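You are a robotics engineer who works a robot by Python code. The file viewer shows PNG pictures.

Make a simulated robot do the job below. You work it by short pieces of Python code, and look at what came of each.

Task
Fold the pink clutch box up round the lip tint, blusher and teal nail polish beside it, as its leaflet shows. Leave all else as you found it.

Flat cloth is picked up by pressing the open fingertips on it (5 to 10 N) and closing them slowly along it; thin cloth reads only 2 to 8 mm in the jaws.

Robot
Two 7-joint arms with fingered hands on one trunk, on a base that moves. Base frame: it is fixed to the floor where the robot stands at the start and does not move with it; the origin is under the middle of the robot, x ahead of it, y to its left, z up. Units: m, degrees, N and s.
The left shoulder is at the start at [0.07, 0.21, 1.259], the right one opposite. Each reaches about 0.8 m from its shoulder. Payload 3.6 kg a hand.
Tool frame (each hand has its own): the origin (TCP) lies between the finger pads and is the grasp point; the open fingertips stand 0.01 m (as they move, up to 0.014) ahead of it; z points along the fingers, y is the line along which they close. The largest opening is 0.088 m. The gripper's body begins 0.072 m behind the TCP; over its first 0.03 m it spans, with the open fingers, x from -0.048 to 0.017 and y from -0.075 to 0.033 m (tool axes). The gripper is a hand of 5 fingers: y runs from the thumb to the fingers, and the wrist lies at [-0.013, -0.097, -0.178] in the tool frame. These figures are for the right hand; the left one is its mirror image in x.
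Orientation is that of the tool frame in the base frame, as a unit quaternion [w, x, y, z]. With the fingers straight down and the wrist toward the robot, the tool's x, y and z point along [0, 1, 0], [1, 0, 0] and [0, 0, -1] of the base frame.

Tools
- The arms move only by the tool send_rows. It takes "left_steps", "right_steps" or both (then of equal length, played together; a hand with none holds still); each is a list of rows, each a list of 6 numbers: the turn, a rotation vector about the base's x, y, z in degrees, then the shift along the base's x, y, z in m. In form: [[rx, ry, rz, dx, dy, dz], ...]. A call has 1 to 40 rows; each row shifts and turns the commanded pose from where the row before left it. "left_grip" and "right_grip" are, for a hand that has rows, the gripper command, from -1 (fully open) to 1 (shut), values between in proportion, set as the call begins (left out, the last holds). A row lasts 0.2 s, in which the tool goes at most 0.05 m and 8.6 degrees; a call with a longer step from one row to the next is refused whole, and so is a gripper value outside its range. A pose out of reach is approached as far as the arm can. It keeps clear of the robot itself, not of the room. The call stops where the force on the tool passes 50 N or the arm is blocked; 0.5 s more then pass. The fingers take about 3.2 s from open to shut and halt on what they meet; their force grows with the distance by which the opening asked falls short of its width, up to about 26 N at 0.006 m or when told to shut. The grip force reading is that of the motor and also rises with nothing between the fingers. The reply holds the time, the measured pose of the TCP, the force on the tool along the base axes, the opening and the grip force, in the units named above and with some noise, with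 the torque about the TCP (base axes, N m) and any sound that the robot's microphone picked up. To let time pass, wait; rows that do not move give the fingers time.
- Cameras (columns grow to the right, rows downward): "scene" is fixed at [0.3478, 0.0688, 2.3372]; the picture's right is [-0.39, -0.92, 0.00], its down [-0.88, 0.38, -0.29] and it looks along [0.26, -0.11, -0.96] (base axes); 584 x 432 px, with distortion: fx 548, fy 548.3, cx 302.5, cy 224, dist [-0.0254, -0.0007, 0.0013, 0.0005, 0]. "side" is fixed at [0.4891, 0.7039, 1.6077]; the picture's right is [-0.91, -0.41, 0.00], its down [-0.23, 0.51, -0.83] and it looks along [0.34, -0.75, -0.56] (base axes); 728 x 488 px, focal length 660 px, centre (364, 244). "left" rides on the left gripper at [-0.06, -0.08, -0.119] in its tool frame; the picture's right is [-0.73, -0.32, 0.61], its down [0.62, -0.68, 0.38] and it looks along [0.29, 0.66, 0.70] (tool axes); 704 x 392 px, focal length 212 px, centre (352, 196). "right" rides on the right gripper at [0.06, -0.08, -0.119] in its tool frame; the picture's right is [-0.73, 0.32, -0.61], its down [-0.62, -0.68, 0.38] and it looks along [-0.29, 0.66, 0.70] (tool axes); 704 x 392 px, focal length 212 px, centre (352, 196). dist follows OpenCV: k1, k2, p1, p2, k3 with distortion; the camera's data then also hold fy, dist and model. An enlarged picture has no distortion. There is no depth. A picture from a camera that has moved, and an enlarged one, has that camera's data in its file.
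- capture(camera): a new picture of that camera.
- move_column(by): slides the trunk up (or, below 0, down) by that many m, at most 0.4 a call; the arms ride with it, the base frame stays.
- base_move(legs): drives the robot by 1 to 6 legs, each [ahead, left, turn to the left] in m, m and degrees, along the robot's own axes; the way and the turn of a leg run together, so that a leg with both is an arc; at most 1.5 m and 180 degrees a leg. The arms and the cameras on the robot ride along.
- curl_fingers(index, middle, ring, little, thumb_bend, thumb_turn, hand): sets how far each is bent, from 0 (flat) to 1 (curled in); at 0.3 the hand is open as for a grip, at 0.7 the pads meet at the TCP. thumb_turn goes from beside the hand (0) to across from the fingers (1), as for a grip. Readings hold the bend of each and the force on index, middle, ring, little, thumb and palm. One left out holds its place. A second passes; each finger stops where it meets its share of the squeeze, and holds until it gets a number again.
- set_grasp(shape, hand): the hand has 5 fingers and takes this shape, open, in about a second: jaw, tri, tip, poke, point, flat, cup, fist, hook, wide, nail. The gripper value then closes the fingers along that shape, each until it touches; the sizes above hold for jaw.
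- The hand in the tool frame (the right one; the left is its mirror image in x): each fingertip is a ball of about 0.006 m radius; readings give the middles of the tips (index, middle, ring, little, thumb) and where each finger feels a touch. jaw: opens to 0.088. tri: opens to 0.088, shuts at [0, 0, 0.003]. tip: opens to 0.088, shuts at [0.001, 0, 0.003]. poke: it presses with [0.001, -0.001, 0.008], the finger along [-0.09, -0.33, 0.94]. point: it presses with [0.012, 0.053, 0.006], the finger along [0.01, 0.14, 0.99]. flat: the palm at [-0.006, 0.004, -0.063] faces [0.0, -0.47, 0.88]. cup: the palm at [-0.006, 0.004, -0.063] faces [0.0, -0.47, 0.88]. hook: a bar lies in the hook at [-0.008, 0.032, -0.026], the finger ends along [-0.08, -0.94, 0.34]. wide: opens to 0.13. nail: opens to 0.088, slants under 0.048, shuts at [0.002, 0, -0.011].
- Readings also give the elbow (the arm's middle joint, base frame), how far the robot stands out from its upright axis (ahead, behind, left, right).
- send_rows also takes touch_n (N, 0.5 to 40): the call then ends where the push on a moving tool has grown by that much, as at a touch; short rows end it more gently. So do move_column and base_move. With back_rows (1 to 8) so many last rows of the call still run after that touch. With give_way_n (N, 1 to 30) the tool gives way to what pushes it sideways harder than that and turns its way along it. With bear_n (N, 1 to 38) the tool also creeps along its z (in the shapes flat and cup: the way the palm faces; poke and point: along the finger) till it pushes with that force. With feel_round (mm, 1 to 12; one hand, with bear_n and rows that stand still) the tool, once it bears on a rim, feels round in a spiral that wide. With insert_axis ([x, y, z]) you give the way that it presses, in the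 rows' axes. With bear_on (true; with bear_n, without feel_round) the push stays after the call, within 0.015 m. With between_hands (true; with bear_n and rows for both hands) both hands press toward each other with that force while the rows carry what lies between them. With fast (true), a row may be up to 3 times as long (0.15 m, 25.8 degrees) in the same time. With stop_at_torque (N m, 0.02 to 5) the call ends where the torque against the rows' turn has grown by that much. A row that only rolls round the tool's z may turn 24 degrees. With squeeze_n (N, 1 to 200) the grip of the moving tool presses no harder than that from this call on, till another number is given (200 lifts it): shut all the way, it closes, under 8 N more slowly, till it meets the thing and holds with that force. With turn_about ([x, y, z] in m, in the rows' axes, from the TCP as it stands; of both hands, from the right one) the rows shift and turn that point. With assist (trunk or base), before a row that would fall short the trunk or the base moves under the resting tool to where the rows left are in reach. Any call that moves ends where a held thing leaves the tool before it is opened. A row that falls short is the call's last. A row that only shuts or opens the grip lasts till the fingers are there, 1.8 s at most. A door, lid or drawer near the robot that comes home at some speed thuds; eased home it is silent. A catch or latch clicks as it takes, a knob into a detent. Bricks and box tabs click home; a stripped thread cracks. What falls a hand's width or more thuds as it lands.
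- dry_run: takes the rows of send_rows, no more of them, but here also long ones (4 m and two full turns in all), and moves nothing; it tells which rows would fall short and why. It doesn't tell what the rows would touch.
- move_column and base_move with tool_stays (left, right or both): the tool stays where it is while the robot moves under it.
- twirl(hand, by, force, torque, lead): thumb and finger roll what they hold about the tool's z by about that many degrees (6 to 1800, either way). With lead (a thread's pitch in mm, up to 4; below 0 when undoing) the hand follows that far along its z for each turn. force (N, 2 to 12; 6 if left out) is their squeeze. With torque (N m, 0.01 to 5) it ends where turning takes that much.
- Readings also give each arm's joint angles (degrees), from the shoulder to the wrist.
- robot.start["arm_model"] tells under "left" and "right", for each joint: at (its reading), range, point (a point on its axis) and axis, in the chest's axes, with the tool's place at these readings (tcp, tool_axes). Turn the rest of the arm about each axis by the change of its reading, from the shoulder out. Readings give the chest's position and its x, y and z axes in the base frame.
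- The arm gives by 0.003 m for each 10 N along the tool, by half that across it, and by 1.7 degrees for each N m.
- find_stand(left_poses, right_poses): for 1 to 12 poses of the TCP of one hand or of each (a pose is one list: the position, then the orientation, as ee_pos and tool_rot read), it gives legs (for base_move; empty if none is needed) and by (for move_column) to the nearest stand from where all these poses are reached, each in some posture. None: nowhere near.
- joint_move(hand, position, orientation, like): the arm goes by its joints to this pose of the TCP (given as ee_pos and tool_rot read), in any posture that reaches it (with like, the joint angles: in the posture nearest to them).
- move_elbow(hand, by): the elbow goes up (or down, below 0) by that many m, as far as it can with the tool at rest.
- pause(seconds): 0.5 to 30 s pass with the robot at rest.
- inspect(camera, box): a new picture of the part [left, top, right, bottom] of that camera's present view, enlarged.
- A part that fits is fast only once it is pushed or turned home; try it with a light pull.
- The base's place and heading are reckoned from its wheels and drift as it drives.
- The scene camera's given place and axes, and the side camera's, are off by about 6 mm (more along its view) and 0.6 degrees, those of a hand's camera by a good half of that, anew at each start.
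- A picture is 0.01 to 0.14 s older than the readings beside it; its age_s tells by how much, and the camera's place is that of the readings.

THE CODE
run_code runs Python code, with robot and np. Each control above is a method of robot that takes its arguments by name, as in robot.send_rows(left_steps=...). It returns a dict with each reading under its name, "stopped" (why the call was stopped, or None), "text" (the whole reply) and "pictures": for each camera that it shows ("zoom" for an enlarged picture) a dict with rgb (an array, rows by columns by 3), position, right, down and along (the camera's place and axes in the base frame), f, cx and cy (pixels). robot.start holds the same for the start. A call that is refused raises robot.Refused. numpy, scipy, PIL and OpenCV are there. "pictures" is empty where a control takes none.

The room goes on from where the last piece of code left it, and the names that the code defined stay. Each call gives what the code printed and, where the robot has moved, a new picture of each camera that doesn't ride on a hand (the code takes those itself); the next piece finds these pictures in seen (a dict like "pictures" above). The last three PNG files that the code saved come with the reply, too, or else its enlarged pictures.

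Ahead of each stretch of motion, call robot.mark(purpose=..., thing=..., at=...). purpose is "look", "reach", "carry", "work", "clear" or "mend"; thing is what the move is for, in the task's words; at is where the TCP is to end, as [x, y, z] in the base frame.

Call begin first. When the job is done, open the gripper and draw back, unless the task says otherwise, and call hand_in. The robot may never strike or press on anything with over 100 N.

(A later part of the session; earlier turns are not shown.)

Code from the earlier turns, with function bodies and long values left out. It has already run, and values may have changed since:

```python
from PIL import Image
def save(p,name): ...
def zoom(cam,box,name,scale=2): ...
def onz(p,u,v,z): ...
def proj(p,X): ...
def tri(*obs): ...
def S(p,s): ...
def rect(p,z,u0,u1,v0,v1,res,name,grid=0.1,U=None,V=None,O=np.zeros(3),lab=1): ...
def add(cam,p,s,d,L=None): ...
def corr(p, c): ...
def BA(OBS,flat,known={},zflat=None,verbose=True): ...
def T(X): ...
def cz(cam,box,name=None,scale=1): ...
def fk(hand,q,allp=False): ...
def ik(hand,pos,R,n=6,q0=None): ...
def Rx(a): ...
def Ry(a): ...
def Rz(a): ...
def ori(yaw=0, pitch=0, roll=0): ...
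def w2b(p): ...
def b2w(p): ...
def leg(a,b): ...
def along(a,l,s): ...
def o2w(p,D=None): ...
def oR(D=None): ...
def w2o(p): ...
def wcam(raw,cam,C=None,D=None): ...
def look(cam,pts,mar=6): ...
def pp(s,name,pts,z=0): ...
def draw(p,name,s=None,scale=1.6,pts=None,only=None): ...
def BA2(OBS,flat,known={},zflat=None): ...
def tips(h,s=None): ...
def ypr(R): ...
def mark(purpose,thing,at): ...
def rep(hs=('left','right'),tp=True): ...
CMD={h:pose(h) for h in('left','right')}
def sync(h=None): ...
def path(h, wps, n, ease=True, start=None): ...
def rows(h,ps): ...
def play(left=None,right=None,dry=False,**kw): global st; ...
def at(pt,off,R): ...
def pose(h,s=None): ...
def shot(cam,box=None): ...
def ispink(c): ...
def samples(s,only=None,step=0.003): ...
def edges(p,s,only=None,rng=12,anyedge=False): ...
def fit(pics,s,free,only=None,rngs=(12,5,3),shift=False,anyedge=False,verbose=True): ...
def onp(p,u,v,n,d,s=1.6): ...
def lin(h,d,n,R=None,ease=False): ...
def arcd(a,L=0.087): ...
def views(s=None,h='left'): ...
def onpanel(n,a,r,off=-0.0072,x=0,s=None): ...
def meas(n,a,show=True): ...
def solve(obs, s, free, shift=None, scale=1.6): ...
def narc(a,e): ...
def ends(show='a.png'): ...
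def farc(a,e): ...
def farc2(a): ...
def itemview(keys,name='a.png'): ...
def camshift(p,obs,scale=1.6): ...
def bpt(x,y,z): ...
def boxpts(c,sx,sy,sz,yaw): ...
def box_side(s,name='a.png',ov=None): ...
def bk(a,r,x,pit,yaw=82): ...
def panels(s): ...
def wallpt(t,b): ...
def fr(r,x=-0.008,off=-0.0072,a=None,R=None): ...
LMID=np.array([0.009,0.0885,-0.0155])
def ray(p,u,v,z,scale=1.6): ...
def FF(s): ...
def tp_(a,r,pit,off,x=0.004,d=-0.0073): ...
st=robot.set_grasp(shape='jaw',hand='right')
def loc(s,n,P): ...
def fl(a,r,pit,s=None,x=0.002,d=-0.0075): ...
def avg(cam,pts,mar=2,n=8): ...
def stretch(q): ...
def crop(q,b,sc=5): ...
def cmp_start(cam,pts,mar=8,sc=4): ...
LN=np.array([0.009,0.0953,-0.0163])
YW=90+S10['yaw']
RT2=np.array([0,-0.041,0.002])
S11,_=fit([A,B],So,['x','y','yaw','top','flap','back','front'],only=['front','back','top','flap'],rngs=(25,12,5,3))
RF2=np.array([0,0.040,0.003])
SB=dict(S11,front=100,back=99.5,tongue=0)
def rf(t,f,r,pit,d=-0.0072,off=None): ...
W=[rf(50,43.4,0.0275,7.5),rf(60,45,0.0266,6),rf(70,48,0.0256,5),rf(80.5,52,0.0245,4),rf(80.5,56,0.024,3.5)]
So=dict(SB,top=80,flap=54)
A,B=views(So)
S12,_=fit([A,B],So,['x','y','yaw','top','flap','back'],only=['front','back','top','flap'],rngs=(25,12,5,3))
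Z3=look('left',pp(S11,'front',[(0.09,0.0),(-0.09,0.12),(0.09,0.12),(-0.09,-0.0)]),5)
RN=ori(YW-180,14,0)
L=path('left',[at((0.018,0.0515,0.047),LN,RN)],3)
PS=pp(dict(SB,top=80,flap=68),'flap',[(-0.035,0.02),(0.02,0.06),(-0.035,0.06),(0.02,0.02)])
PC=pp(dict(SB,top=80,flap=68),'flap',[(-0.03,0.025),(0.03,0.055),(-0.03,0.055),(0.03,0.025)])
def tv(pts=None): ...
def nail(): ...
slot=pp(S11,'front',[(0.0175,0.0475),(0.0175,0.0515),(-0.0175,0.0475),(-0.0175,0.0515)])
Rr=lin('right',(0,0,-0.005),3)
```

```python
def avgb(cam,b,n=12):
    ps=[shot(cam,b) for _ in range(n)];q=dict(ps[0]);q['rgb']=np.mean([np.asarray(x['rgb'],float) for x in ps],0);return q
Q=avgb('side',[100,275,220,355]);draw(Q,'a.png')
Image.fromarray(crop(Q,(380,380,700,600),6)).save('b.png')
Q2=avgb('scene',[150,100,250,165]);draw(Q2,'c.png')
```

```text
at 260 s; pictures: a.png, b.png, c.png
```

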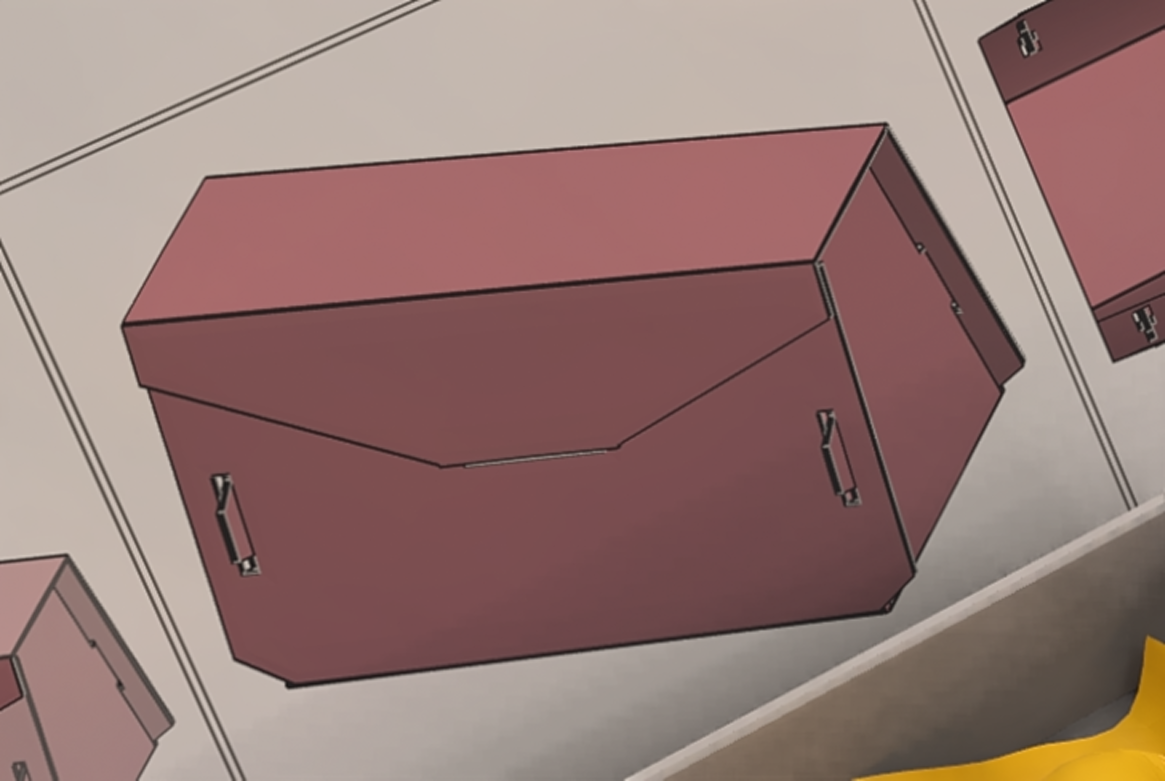

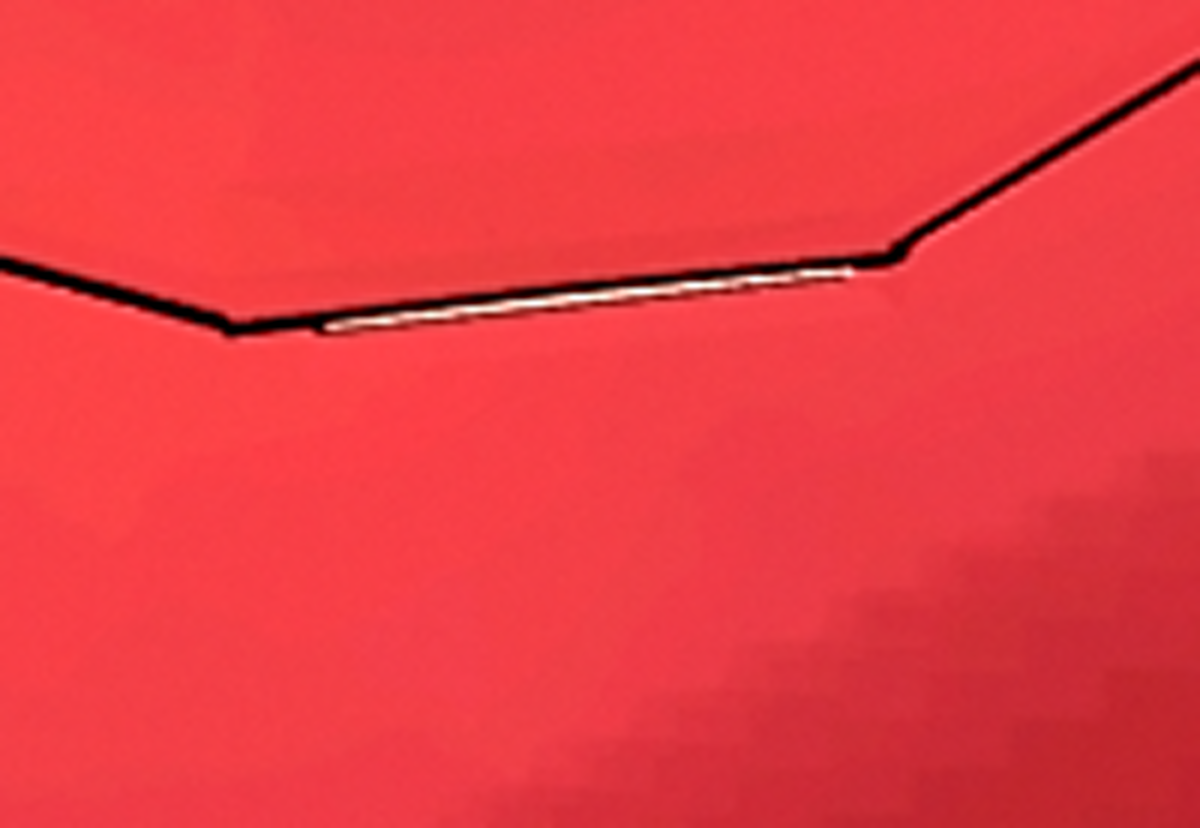

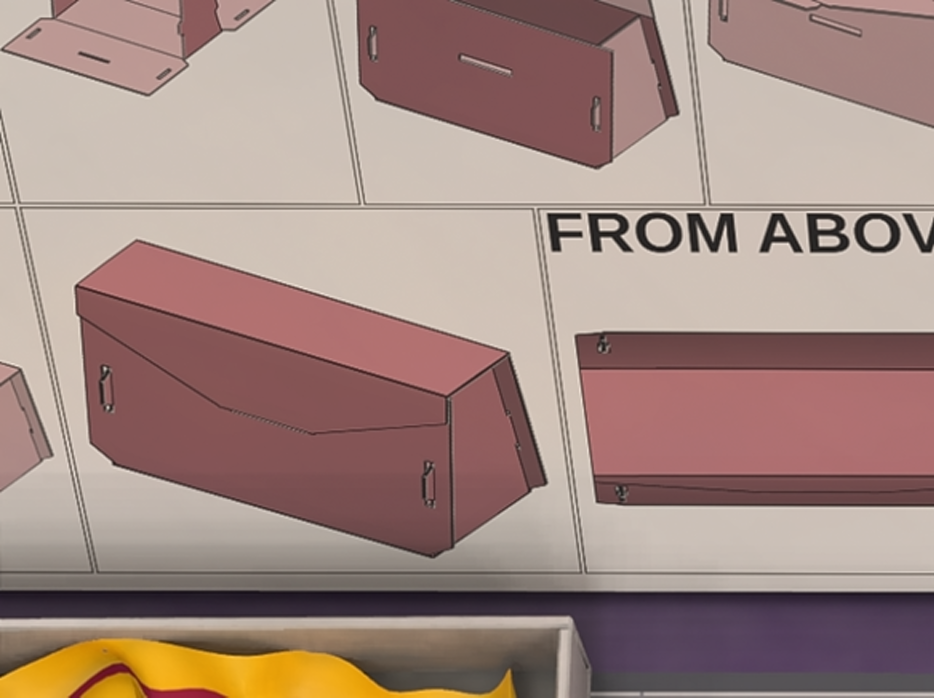

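```python
SB.update(top=80,flap=80)
c=pp(SB,'top',[(0.066,0.041)],-0.013)[0];print(c)
RT3=ori(YW-180,0,0)
L=path('left',[at((-0.02,0.062,0.066),LMID,ori(YW-180,9,0)),at((c[0]+0.003,0.048,0.100),LMID,ori(YW-180,3,0)),at(c+[0,0.012,0.003],LMID,RT3),at(c,LMID,RT3)],7)
Rr=lin('right',(0,0.0005,0.005),2);Rr+=[Rr[-1]]*5
lt=np.array(st['left_fingertips'])
for p,R in L: print(((p+lt@R.T)*1000).round().astype(int).tolist())
play(left=L,right=Rr,dry=True)
mark('mend','pink clutch box top',L[-1][0])
play(left=L,right=Rr);rep()
if not st['stopped'] and max(st['left_finger forces'])<1:
    play(left=lin('left',(0,0,-0.022),8),touch_n=8);rep()
Zs,Zc=tv(slot);A,B=views(SB);draw(A,'c.png')
```

```text
[-0.0493  0.0165  0.1024]
[[-12, 70, 52], [7, 60, 51], [25, 67, 53], [44, 87, 59], [-35, 108, 63]]
[[-27, 71, 60], [-9, 62, 59], [10, 68, 62], [28, 88, 69], [-51, 109, 73]]
[[-42, 70, 73], [-24, 61, 71], [-6, 67, 74], [13, 87, 82], [-66, 108, 87]]
[[-56, 65, 91], [-38, 56, 88], [-20, 62, 91], [-1, 81, 101], [-80, 102, 107]]
[[-65, 56, 104], [-46, 47, 102], [-28, 53, 105], [-9, 71, 115], [-88, 92, 122]]
[[-67, 38, 110], [-49, 29, 107], [-31, 35, 110], [-12, 53, 121], [-91, 73, 129]]
[[-67, 25, 106], [-49, 16, 103], [-31, 22, 107], [-12, 40, 118], [-91, 60, 126]]
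every row is in reach
left fingertips at the last pose, as now bent (base frame): [[0.942, -0.412, 0.966], [0.957, -0.398, 0.963], [0.958, -0.379, 0.966], [0.949, -0.354, 0.976], [0.901, -0.42, 0.985]]
right fingertips at the last pose, as now bent (base frame): [[0.962, -0.338, 0.929], [0.967, -0.325, 0.929], [0.973, -0.312, 0.932], [0.979, -0.301, 0.943], [1.032, -0.365, 0.925]]
t 262.2 stopped: None []
["left joints allow a turn about the tool's z of: [330.0, -20.0]", "right joints allow a turn about the tool's z of: [190.0, -60.0]"]
left [-0.0567  0.1049  0.0848] [-92.7  -0.4  -0. ] F [-0.2 -0.3  0.2] w 0.0 g 0.0 ff [0.0, 0.0, 0.0, 0.1, 0.1, 0.1] q [ 77.  44. -98. 105. -80.  46. 139.] []
  tips [[-69.9, 24.5, 103.9], [-51.7, 15.5, 100.7], [-33.3, 21.4, 104.6], [-14.5, 39.2, 115.8], [-93.7, 59.2, 123.5]]
right [ 0.0161 -0.002   0.0706] [87.1  3.4  0.4] F [0.1 0.6 0.4] w 0.0648 g 0.0 ff [0.0, 0.1, 0.1, 0.1, 0.0, 0.1] q [ 61.  33. -75.  86.  94. -56. -46.] []
  tips [[12.7, 35.6, 69.7], [27.1, 36.3, 69.8], [41.3, 35.0, 72.0], [54.7, 34.6, 84.9], [14.3, -39.6, 65.6]]
t 264.4 stopped: stopped in row 8 (left hand): the force on the tool changed by as much as was asked; the commanded pose now lies on the row's line, as far along as the tool got []
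["left joints allow a turn about the tool's z of: [330.0, -20.0]", "stopped in row 8 (left hand): the force on the tool changed by as much as was asked; the commanded pose now lies on the row's line, as far along as the tool got"]
left [-0.0545  0.1027  0.0729] [-92.7   1.3   0.4] F [-0.6 -1.4  4.2] w 0.0806 g 0.0 ff [0.2, 3.4, 0.3, 0.1, 0.0, 0.0] q [ 75.  44. -98. 104. -80.  44. 136.] [('left_touch', [None, [0.0092, 0.0912, -0.0155], None, None, None])]
  tips [[-68.5, 23.7, 94.6], [-49.2, 11.2, 94.0], [-31.1, 19.8, 95.4], [-12.4, 37.9, 106.1], [-91.6, 58.2, 112.8]]
right [ 0.0156 -0.0018  0.0708] [87.1  3.4  0.4] F [0.6 1.7 1.5] w 0.0649 g 0.0 ff [0.9, 0.9, 0.1, 0.0, 0.0, 0.0] q [ 61.  33. -75.  86.  94. -56. -46.] [('right_touch', [[0.0048, 0.0335, 0.0052], [-0.0081, 0.0339, 0.0043], None, None, None])]
  tips [[13.0, 37.9, 70.1], [26.3, 36.7, 70.6], [40.8, 35.2, 72.2], [54.2, 34.8, 85.1], [13.7, -39.4, 65.8]]
at 264 s; pictures: scene, side, a.png, b.png, c.png
```

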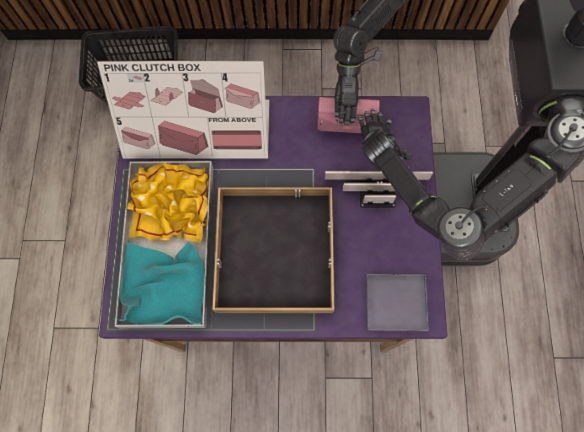

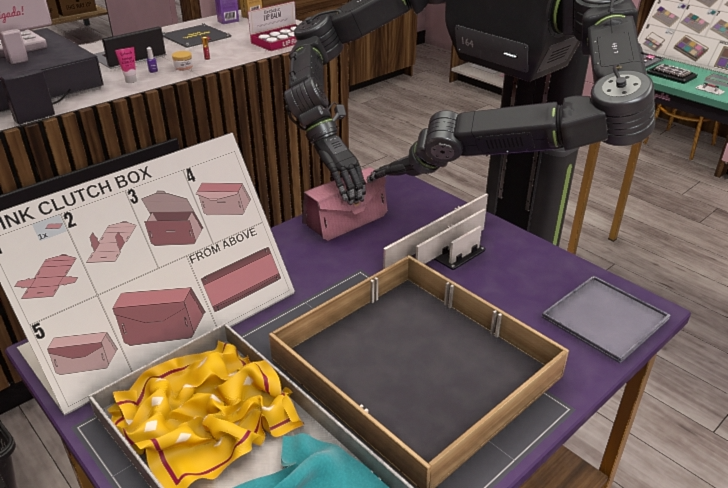

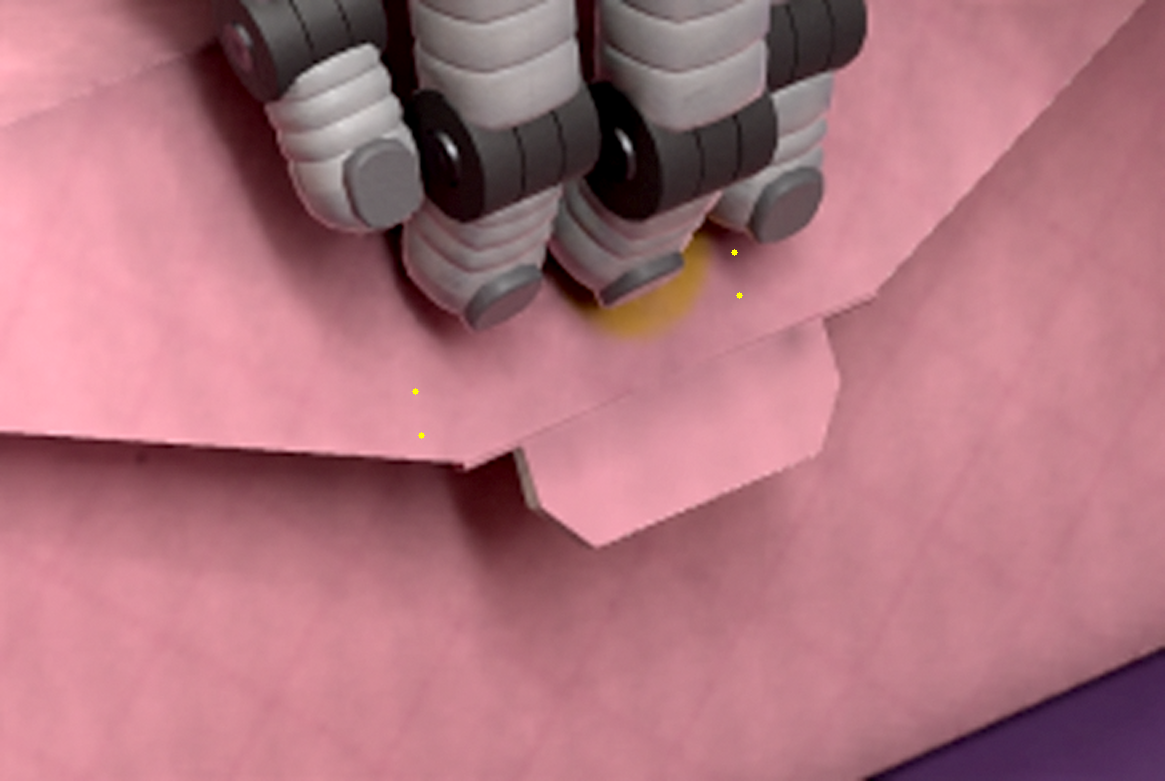

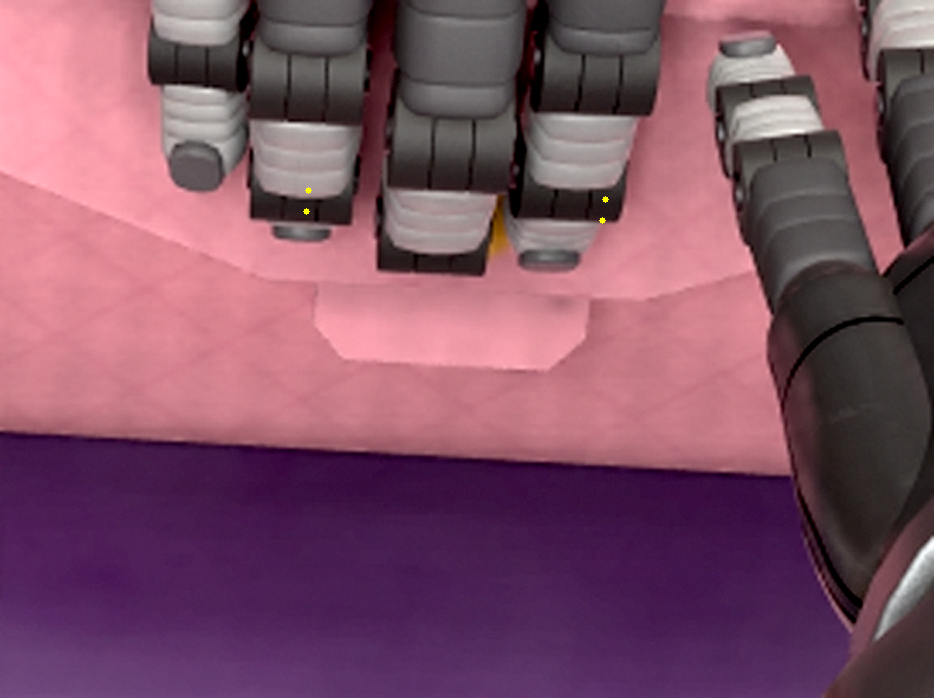

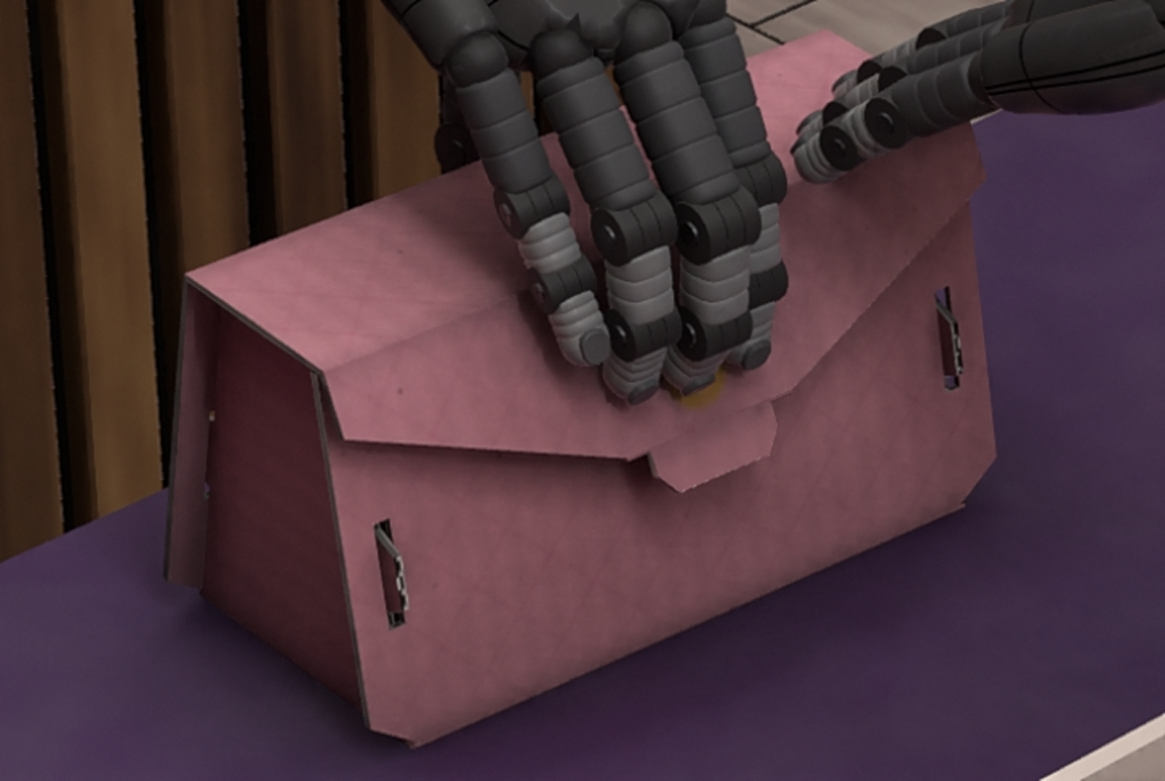

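```python
def tri(o):
    M=np.zeros((3,3));b=np.zeros(3)
    for p,u,v in o:
        d=ray(p,u,v,0)-p['position'];d/=np.linalg.norm(d);Pm=np.eye(3)-np.outer(d,d);M+=Pm;b+=Pm@p['position']
    return np.linalg.solve(M,b)
for n,a,b in[('root far',(521,446),(317,284)),('root near',(823,317),(588,299)),('tip far',(598,546),(343,358)),('tip near',(820,452),(549,369))]:
    print(n,tri([(Zs,*a),(Zc,*b)]).round(4))
RN=ori(-94,14,0)
L=path('left',[at((-0.049,0.022,0.104),LMID,RT3),at((-0.044,0.050,0.098),LMID,ori(YW-180,3,0)),at((-0.018,0.064,0.062),LMID,ori(YW-180,9,0)),at((0.008,0.056,0.048),LN,ori(-94,13,0)),at((0.0185,0.048,0.046),LN,RN)],8)
mark('reach','pink clutch box flap tongue',L[-1][0])
play(left=L);rep()
Zs,Zc=tv(np.vstack([slot,nail()]));print(nail())
A,B=views(SB);S13,_=fit([A,B],dict(SB,flap=62,y=-0.006,yaw=-4),['x','y','yaw'],only=['front'],rngs=(20,12,5,3));draw(A,'c.png',S13)
```

```text
root far [0.034  0.0354 0.0513]
root near [0.0022 0.0383 0.052 ]
tip far [0.0304 0.0408 0.0424]
tip near [0.0062 0.0423 0.042 ]
t 266.7 stopped: None []
["left joints allow a turn about the tool's z of: [40.0, -30.0]"]
left [0.0156 0.1383 0.0045] [-94.2  12.5  -0.2] F [ 0.2 -0.2  0.3] w 0.0 g 0.0 ff [0.0, 0.1, 0.0, 0.1, 0.0, 0.0] q [ 60.  37. -85.  71. -55.  53.  95.] []
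  tips [[1.0, 64.0, 41.2], [18.9, 54.1, 39.4], [37.4, 60.6, 42.1], [56.8, 79.9, 48.7], [-21.7, 103.3, 52.9]]
right [ 0.015  -0.0019  0.0706] [86.9  3.3  0.3] F [ 0.1 -0.3  0.9] w 0.0645 g 0.1 ff [0.9, 0.2, 0.0, 0.0, 0.7, 0.0] q [ 61.  33. -75.  86.  94. -56. -46.] [('right_touch', [[0.0052, 0.0332, 0.0049], None, None, None, [-0.0012, -0.0333, 0.0045]])]
  tips [[12.2, 36.8, 70.1], [25.6, 35.2, 69.7], [40.3, 35.0, 72.0], [53.7, 34.6, 84.9], [13.0, -40.0, 65.0]]
[0.0184 0.0476 0.0416]
n [63, 80] med 0.45 {'x': 0.0139, 'y': -0.0092, 'yaw': -6.4782} shift []
at 267 s; pictures: scene, side, a.png, b.png, c.png
```

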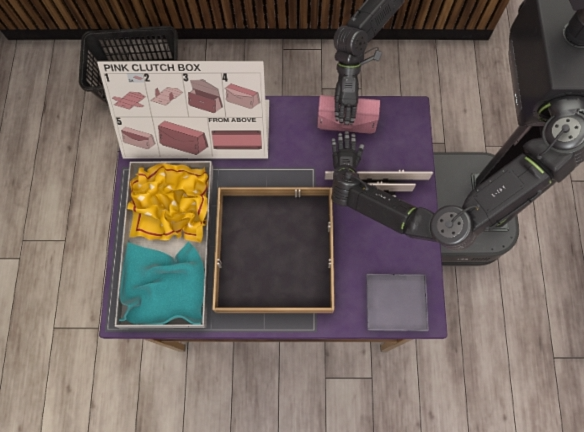

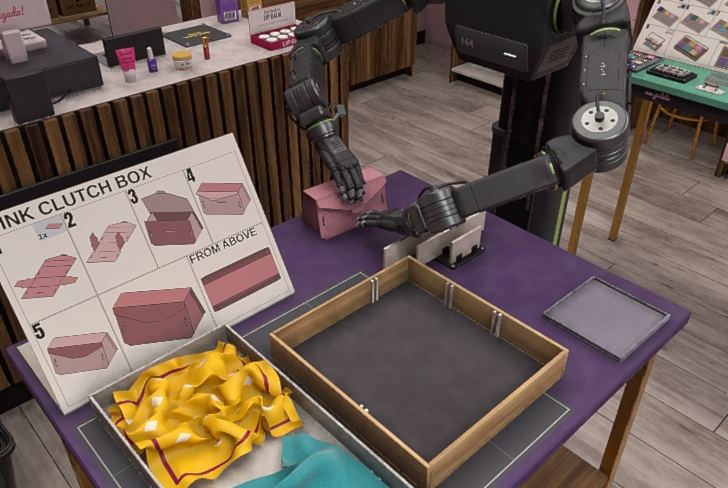

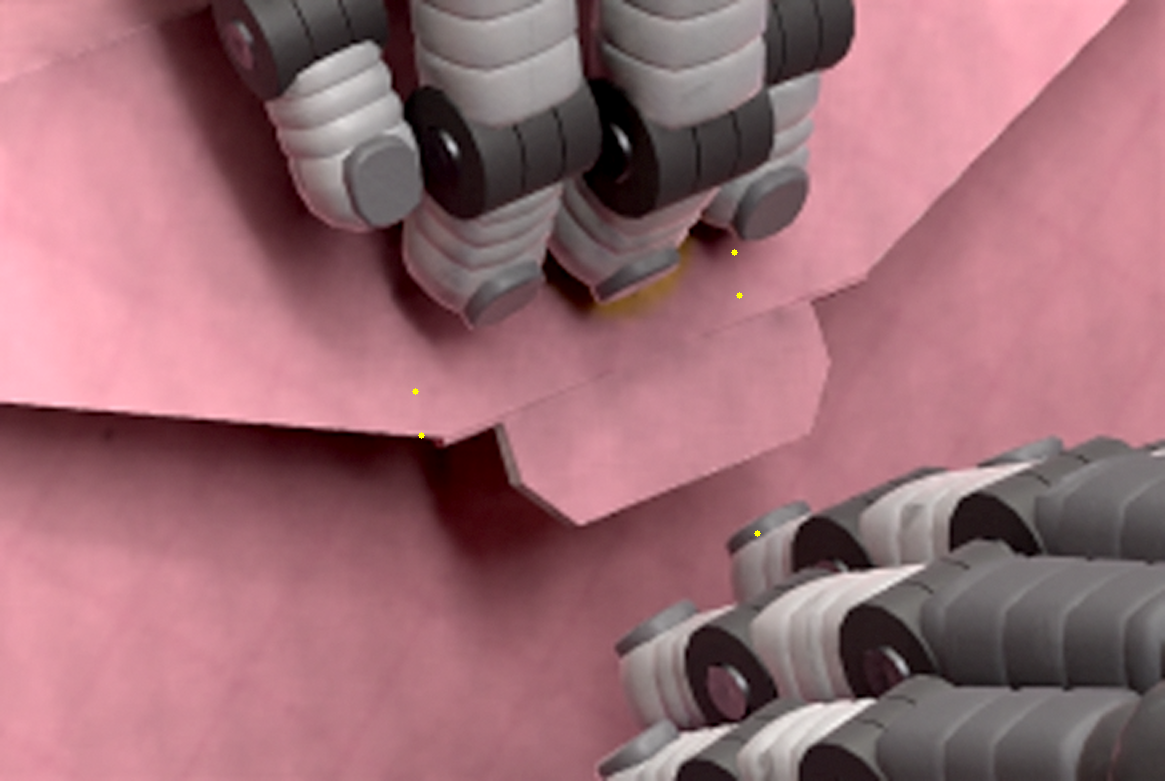

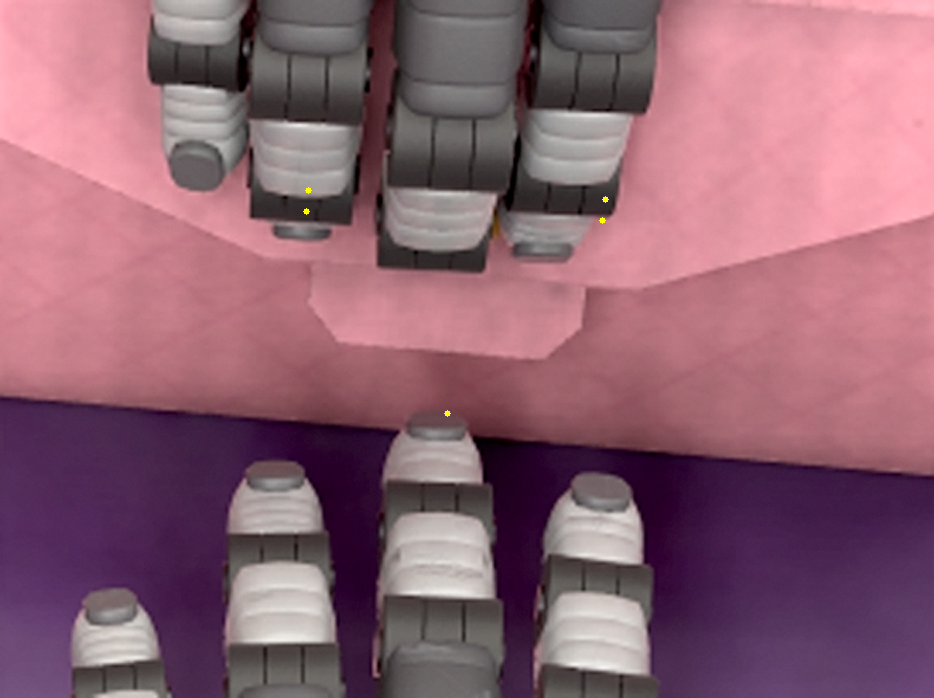

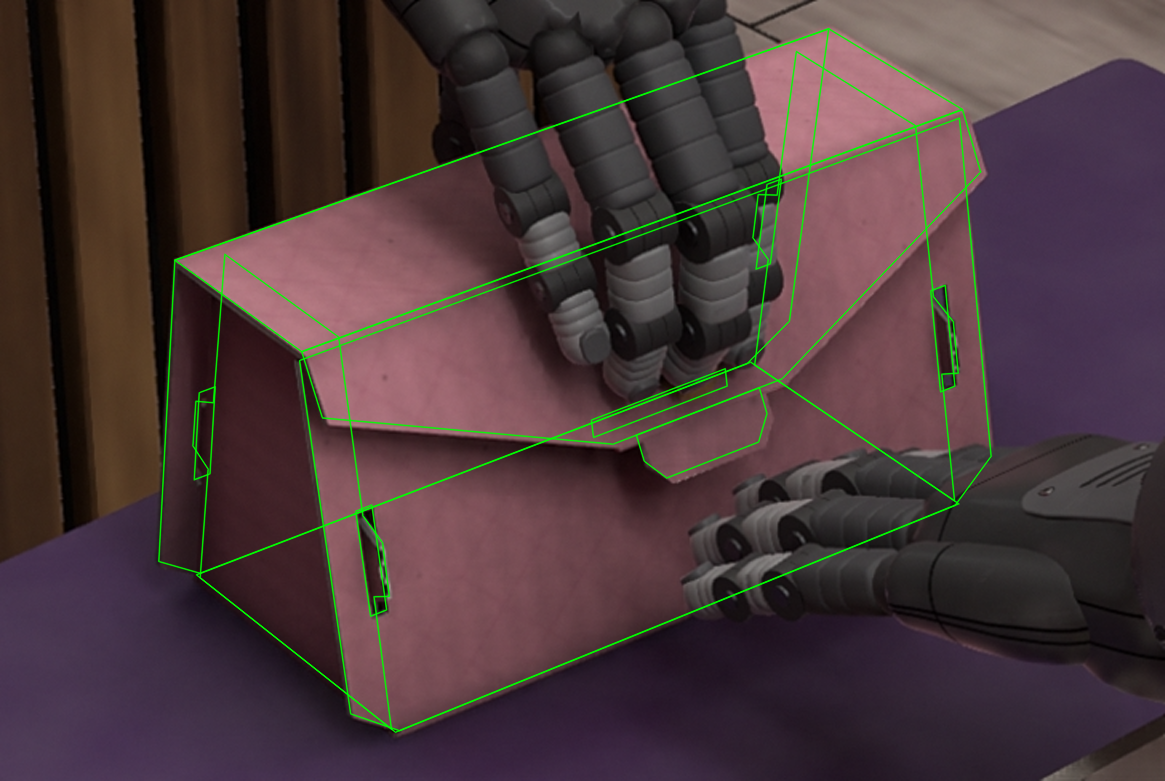

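```python
sync('left');BS=dict(S13)
def tob(P): return (np.array(P)-[BS['x'],BS['y'],0])@Rz(BS['yaw'])
for n,a,b in[('root far',(502,423),(312,262)),('root near',(812,301),(585,286)),('tip far',(583,523),(337,340)),('tip near',(810,434),(544,357)),('nail',(762,524),(438,412))]:
    print(n,tob(tri([(Zs,*a),(Zc,*b)])).round(4))
print('nail rep',tob(nail()))
slot=pp(S13,'front',[(0.0175,0.0475),(0.0175,0.0515),(-0.0175,0.0475),(-0.0175,0.0515)]);print(tob(slot))
print(tob(tips('right')))
draw(B,'a.png',S13)
Z3=avg('left',pp(S13,'flap',[(0.04,0.02),(-0.02,0.06),(0.04,0.06),(-0.02,0.02)]),n=4);draw(stretch(Z3),'b.png',S13)
```

```text
root far [0.0157 0.0449 0.053 ]
root near [-0.0164  0.045   0.0533]
tip far [0.0117 0.0505 0.0445]
tip near [-0.0127  0.0498  0.0439]
nail [-0.001   0.0583  0.0437]
nail rep [-0.0019  0.057   0.0416]
[[ 0.0175  0.0298  0.0475]
 [ 0.0175  0.0291  0.0515]
 [-0.0175  0.0298  0.0475]
 [-0.0175  0.0291  0.0515]]
[[-0.0069  0.0456  0.0701]
 [ 0.0066  0.0455  0.0697]
 [ 0.0213  0.0469  0.072 ]
 [ 0.0346  0.0481  0.0849]
 [ 0.0026 -0.0306  0.065 ]]
at 267 s; pictures: a.png, b.png
```

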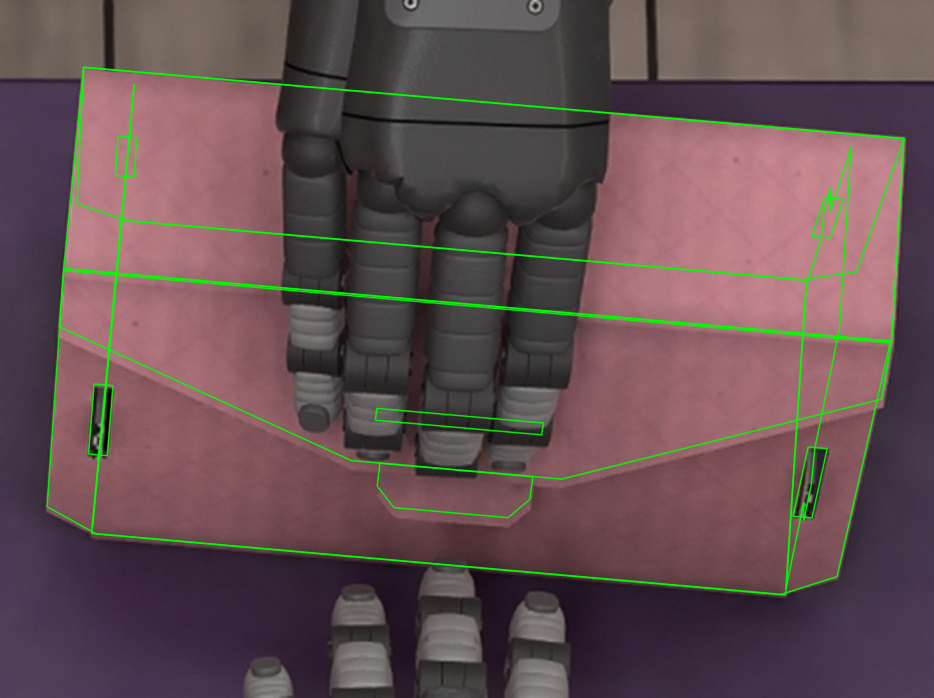

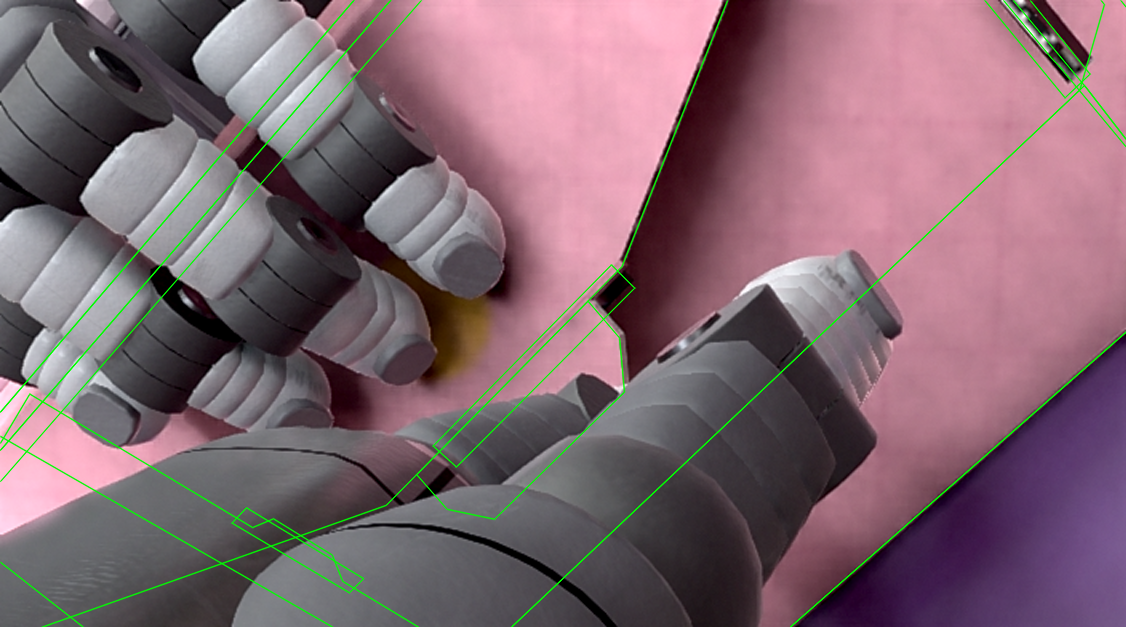

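```python
def nl(y,z,pit): return at(bpt(-0.001,y-0.0013,z-0.002),LN,ori(-96,pit,0))
L=path('left',[nl(0.052,0.0467,14),nl(0.0485,0.0465,15),nl(0.044,0.0452,17),nl(0.0395,0.0463,19),nl(0.036,0.049,20.5)],10,ease=False)
play(left=L,dry=True)
mark('work','pink clutch box flap tongue',L[-1][0])
play(left=L);rep()
Zs,Zc=tv(np.vstack([slot,nail()]));print(tob(nail()))
```

```text
every row is in reach
left fingertips at the last pose, as now bent (base frame): [[0.95, -0.342, 0.906], [0.967, -0.329, 0.906], [0.968, -0.31, 0.907], [0.958, -0.283, 0.91], [0.905, -0.345, 0.912]]
t 269.1 stopped: None []
["left joints allow a turn about the tool's z of: [30.0, -50.0]"]
left [ 0.0169  0.1093 -0.0015] [-95.8  20.5   0.1] F [ 0.1  0.7 -0.6] w 0.0 g 0.2 ff [0.0, 1.7, 0.1, 0.0, 0.0, 0.0] q [ 55.  32. -80.  64. -49.  56.  86.] [('left_touch', [None, [0.0067, 0.0956, -0.0156], None, None, None])]
  tips [[-0.1, 42.4, 46.1], [17.7, 31.6, 44.4], [37.0, 37.1, 46.5], [56.9, 56.6, 50.3], [-20.9, 82.5, 51.5]]
right [ 0.0151 -0.0023  0.0704] [87.1  3.4  0.4] F [ 0.1 -1.3  1.3] w 0.0638 g 0.1 ff [0.0, 0.1, 0.1, 0.0, 1.4, 0.0] q [ 61.  33. -75.  86.  94. -56. -46.] [('right_touch', [None, None, None, None, [-0.0001, -0.0338, 0.0039]])]
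  tips [[12.0, 34.7, 69.6], [25.6, 34.9, 69.5], [40.4, 34.7, 71.8], [53.7, 34.3, 84.7], [13.3, -40.3, 64.8]]
[-0.0007  0.0349  0.0476]
at 269 s; pictures: scene, side, a.png, b.png, c.png
```

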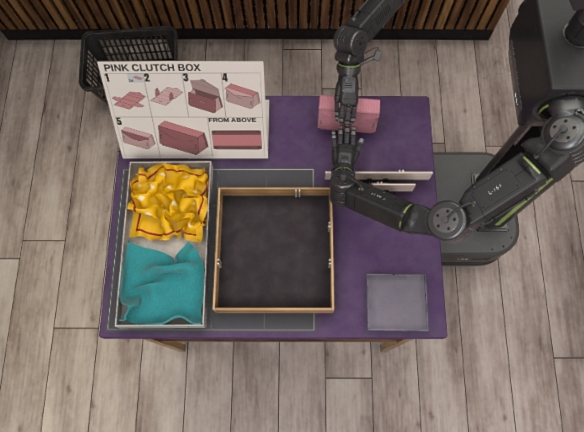

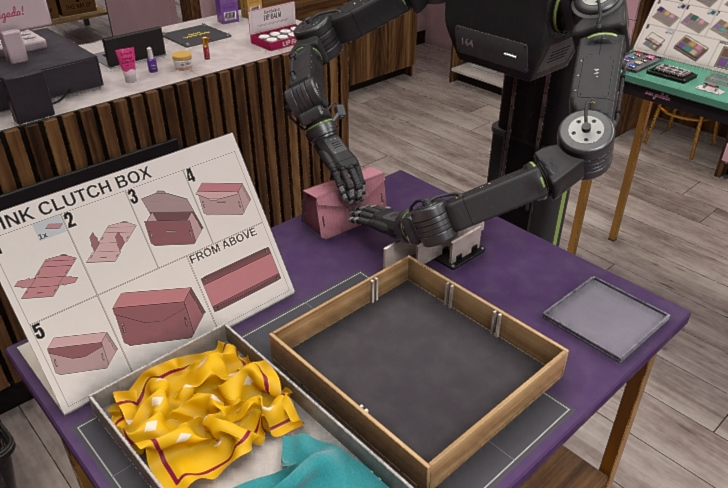

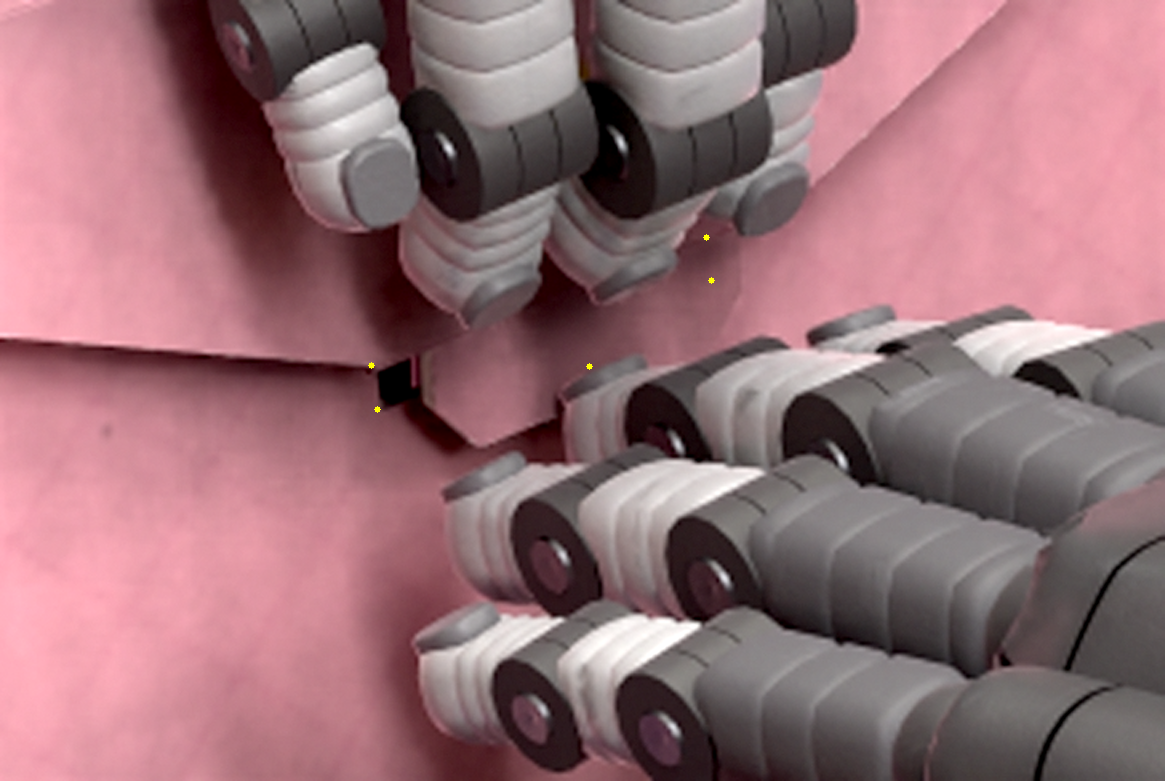

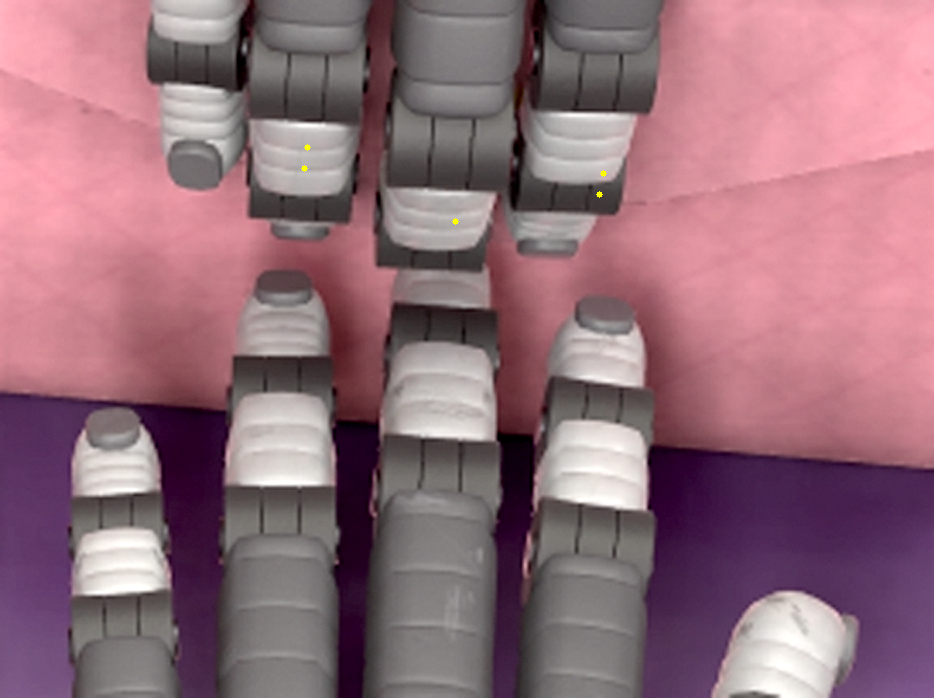

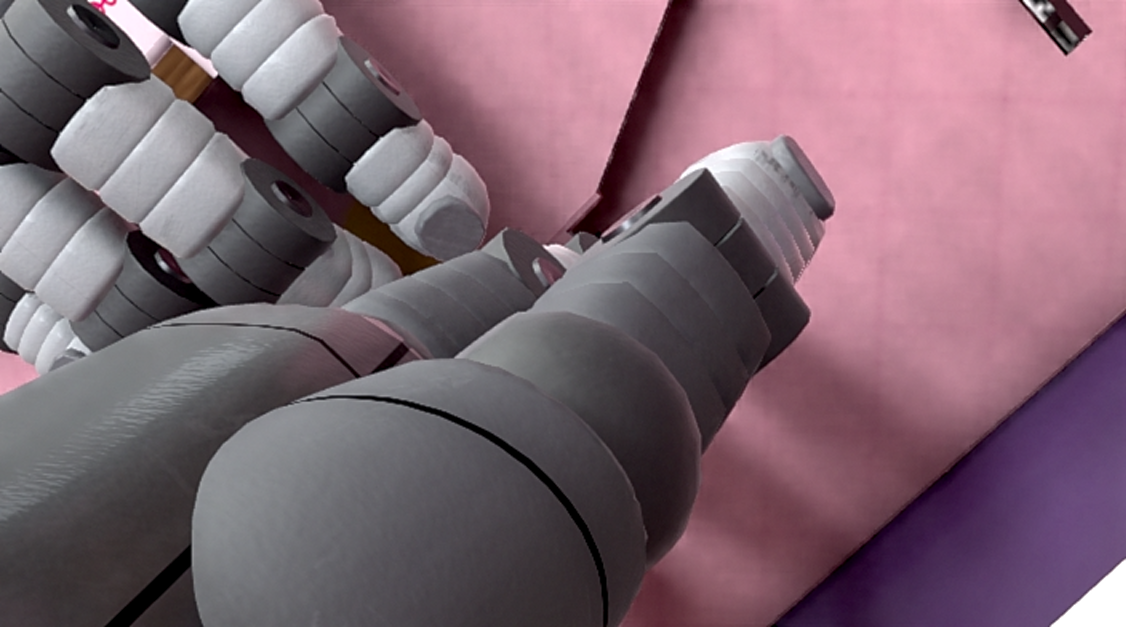

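```python
ft=np.array(st['right_fingertips']);print(ft)
RT4=np.array([0,-0.0385,0.0028]);RF4=np.array([0,0.0375,0.003])
th=tob(CMD['right'][0]+CMD['right'][1]@RT4);print(th)
def rt(z,pit,yaw): return at(bpt(th[0],th[1]+(z-th[2])*0.17,z),RT4,ori(yaw,pit,0))
W=[rt(th[2]-0.0017,20,86.5),rt(th[2]-0.003,30,85.5),rt(th[2]-0.006,40,84.5),rt(0.053,51,83.5)]
Rr=path('right',W,9)
for p,R in Rr: print(tob(p+R@RF4).round(4))
play(right=Rr,dry=True)
mark('reach','pink clutch box top',Rr[-1][0])
play(right=Rr);rep()
Zs,Zc=tv(np.vstack([slot,nail()]));print(tob(nail()))
A,B=views(S13);draw(A,'c.png')
```

```text
[[ 0.005   0.0366  0.003 ]
 [-0.0086  0.0375  0.0031]
 [-0.0233  0.0382  0.0007]
 [-0.0366  0.0393 -0.0122]
 [-0.0001 -0.0384  0.0034]]
[ 0.0014 -0.0297  0.0666]
[-0.0032  0.0455  0.0753]
[-0.0029  0.0443  0.0812]
[-0.0025  0.0423  0.088 ]
[-0.0018  0.0394  0.0952]
[-0.0008  0.0352  0.1019]
[0.     0.0303 0.1073]
[0.0007 0.025  0.1105]
[0.0011 0.0199 0.1118]
[0.0014 0.0159 0.1119]
every row is in reach
right fingertips at the last pose, as now bent (base frame): [[0.99, -0.348, 0.97], [0.996, -0.335, 0.97], [1.005, -0.324, 0.972], [1.019, -0.316, 0.981], [1.035, -0.366, 0.911]]
t 271.7 stopped: None []
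["right joints allow a turn about the tool's z of: [90.0, -40.0]"]
left [ 0.0169  0.1088 -0.0012] [-95.8  20.5   0.1] F [-0.3  0.4  0.6] w 0.0 g 0.1 ff [0.1, 1.3, 0.1, 0.1, 0.0, 0.0] q [ 55.  32. -80.  64. -49.  56.  86.] [('left_touch', [None, [0.0076, 0.0984, -0.0213], None, None, None])]
  tips [[-0.0, 41.9, 46.4], [18.1, 29.7, 51.9], [37.0, 36.6, 46.8], [57.0, 56.1, 50.6], [-20.8, 82.0, 51.8]]
right [ 0.0161 -0.0222  0.0833] [83.6 50.8  0.2] F [-0.1 -2.2  1.7] w 0.0648 g 0.0 ff [0.0, 0.0, 0.1, 0.1, 1.8, 0.0] q [ 32.  32. -44.  74. 137. -60. -98.] [('right_touch', [None, None, None, None, [-0.0004, -0.0346, 0.0083]])]
  tips [[14.0, 3.6, 109.8], [27.6, 2.7, 110.4], [42.1, -0.3, 112.4], [54.3, -11.0, 121.4], [13.3, -44.0, 52.6]]
[-0.0002  0.0331  0.055 ]
at 272 s; pictures: scene, side, a.png, b.png, c.png
```

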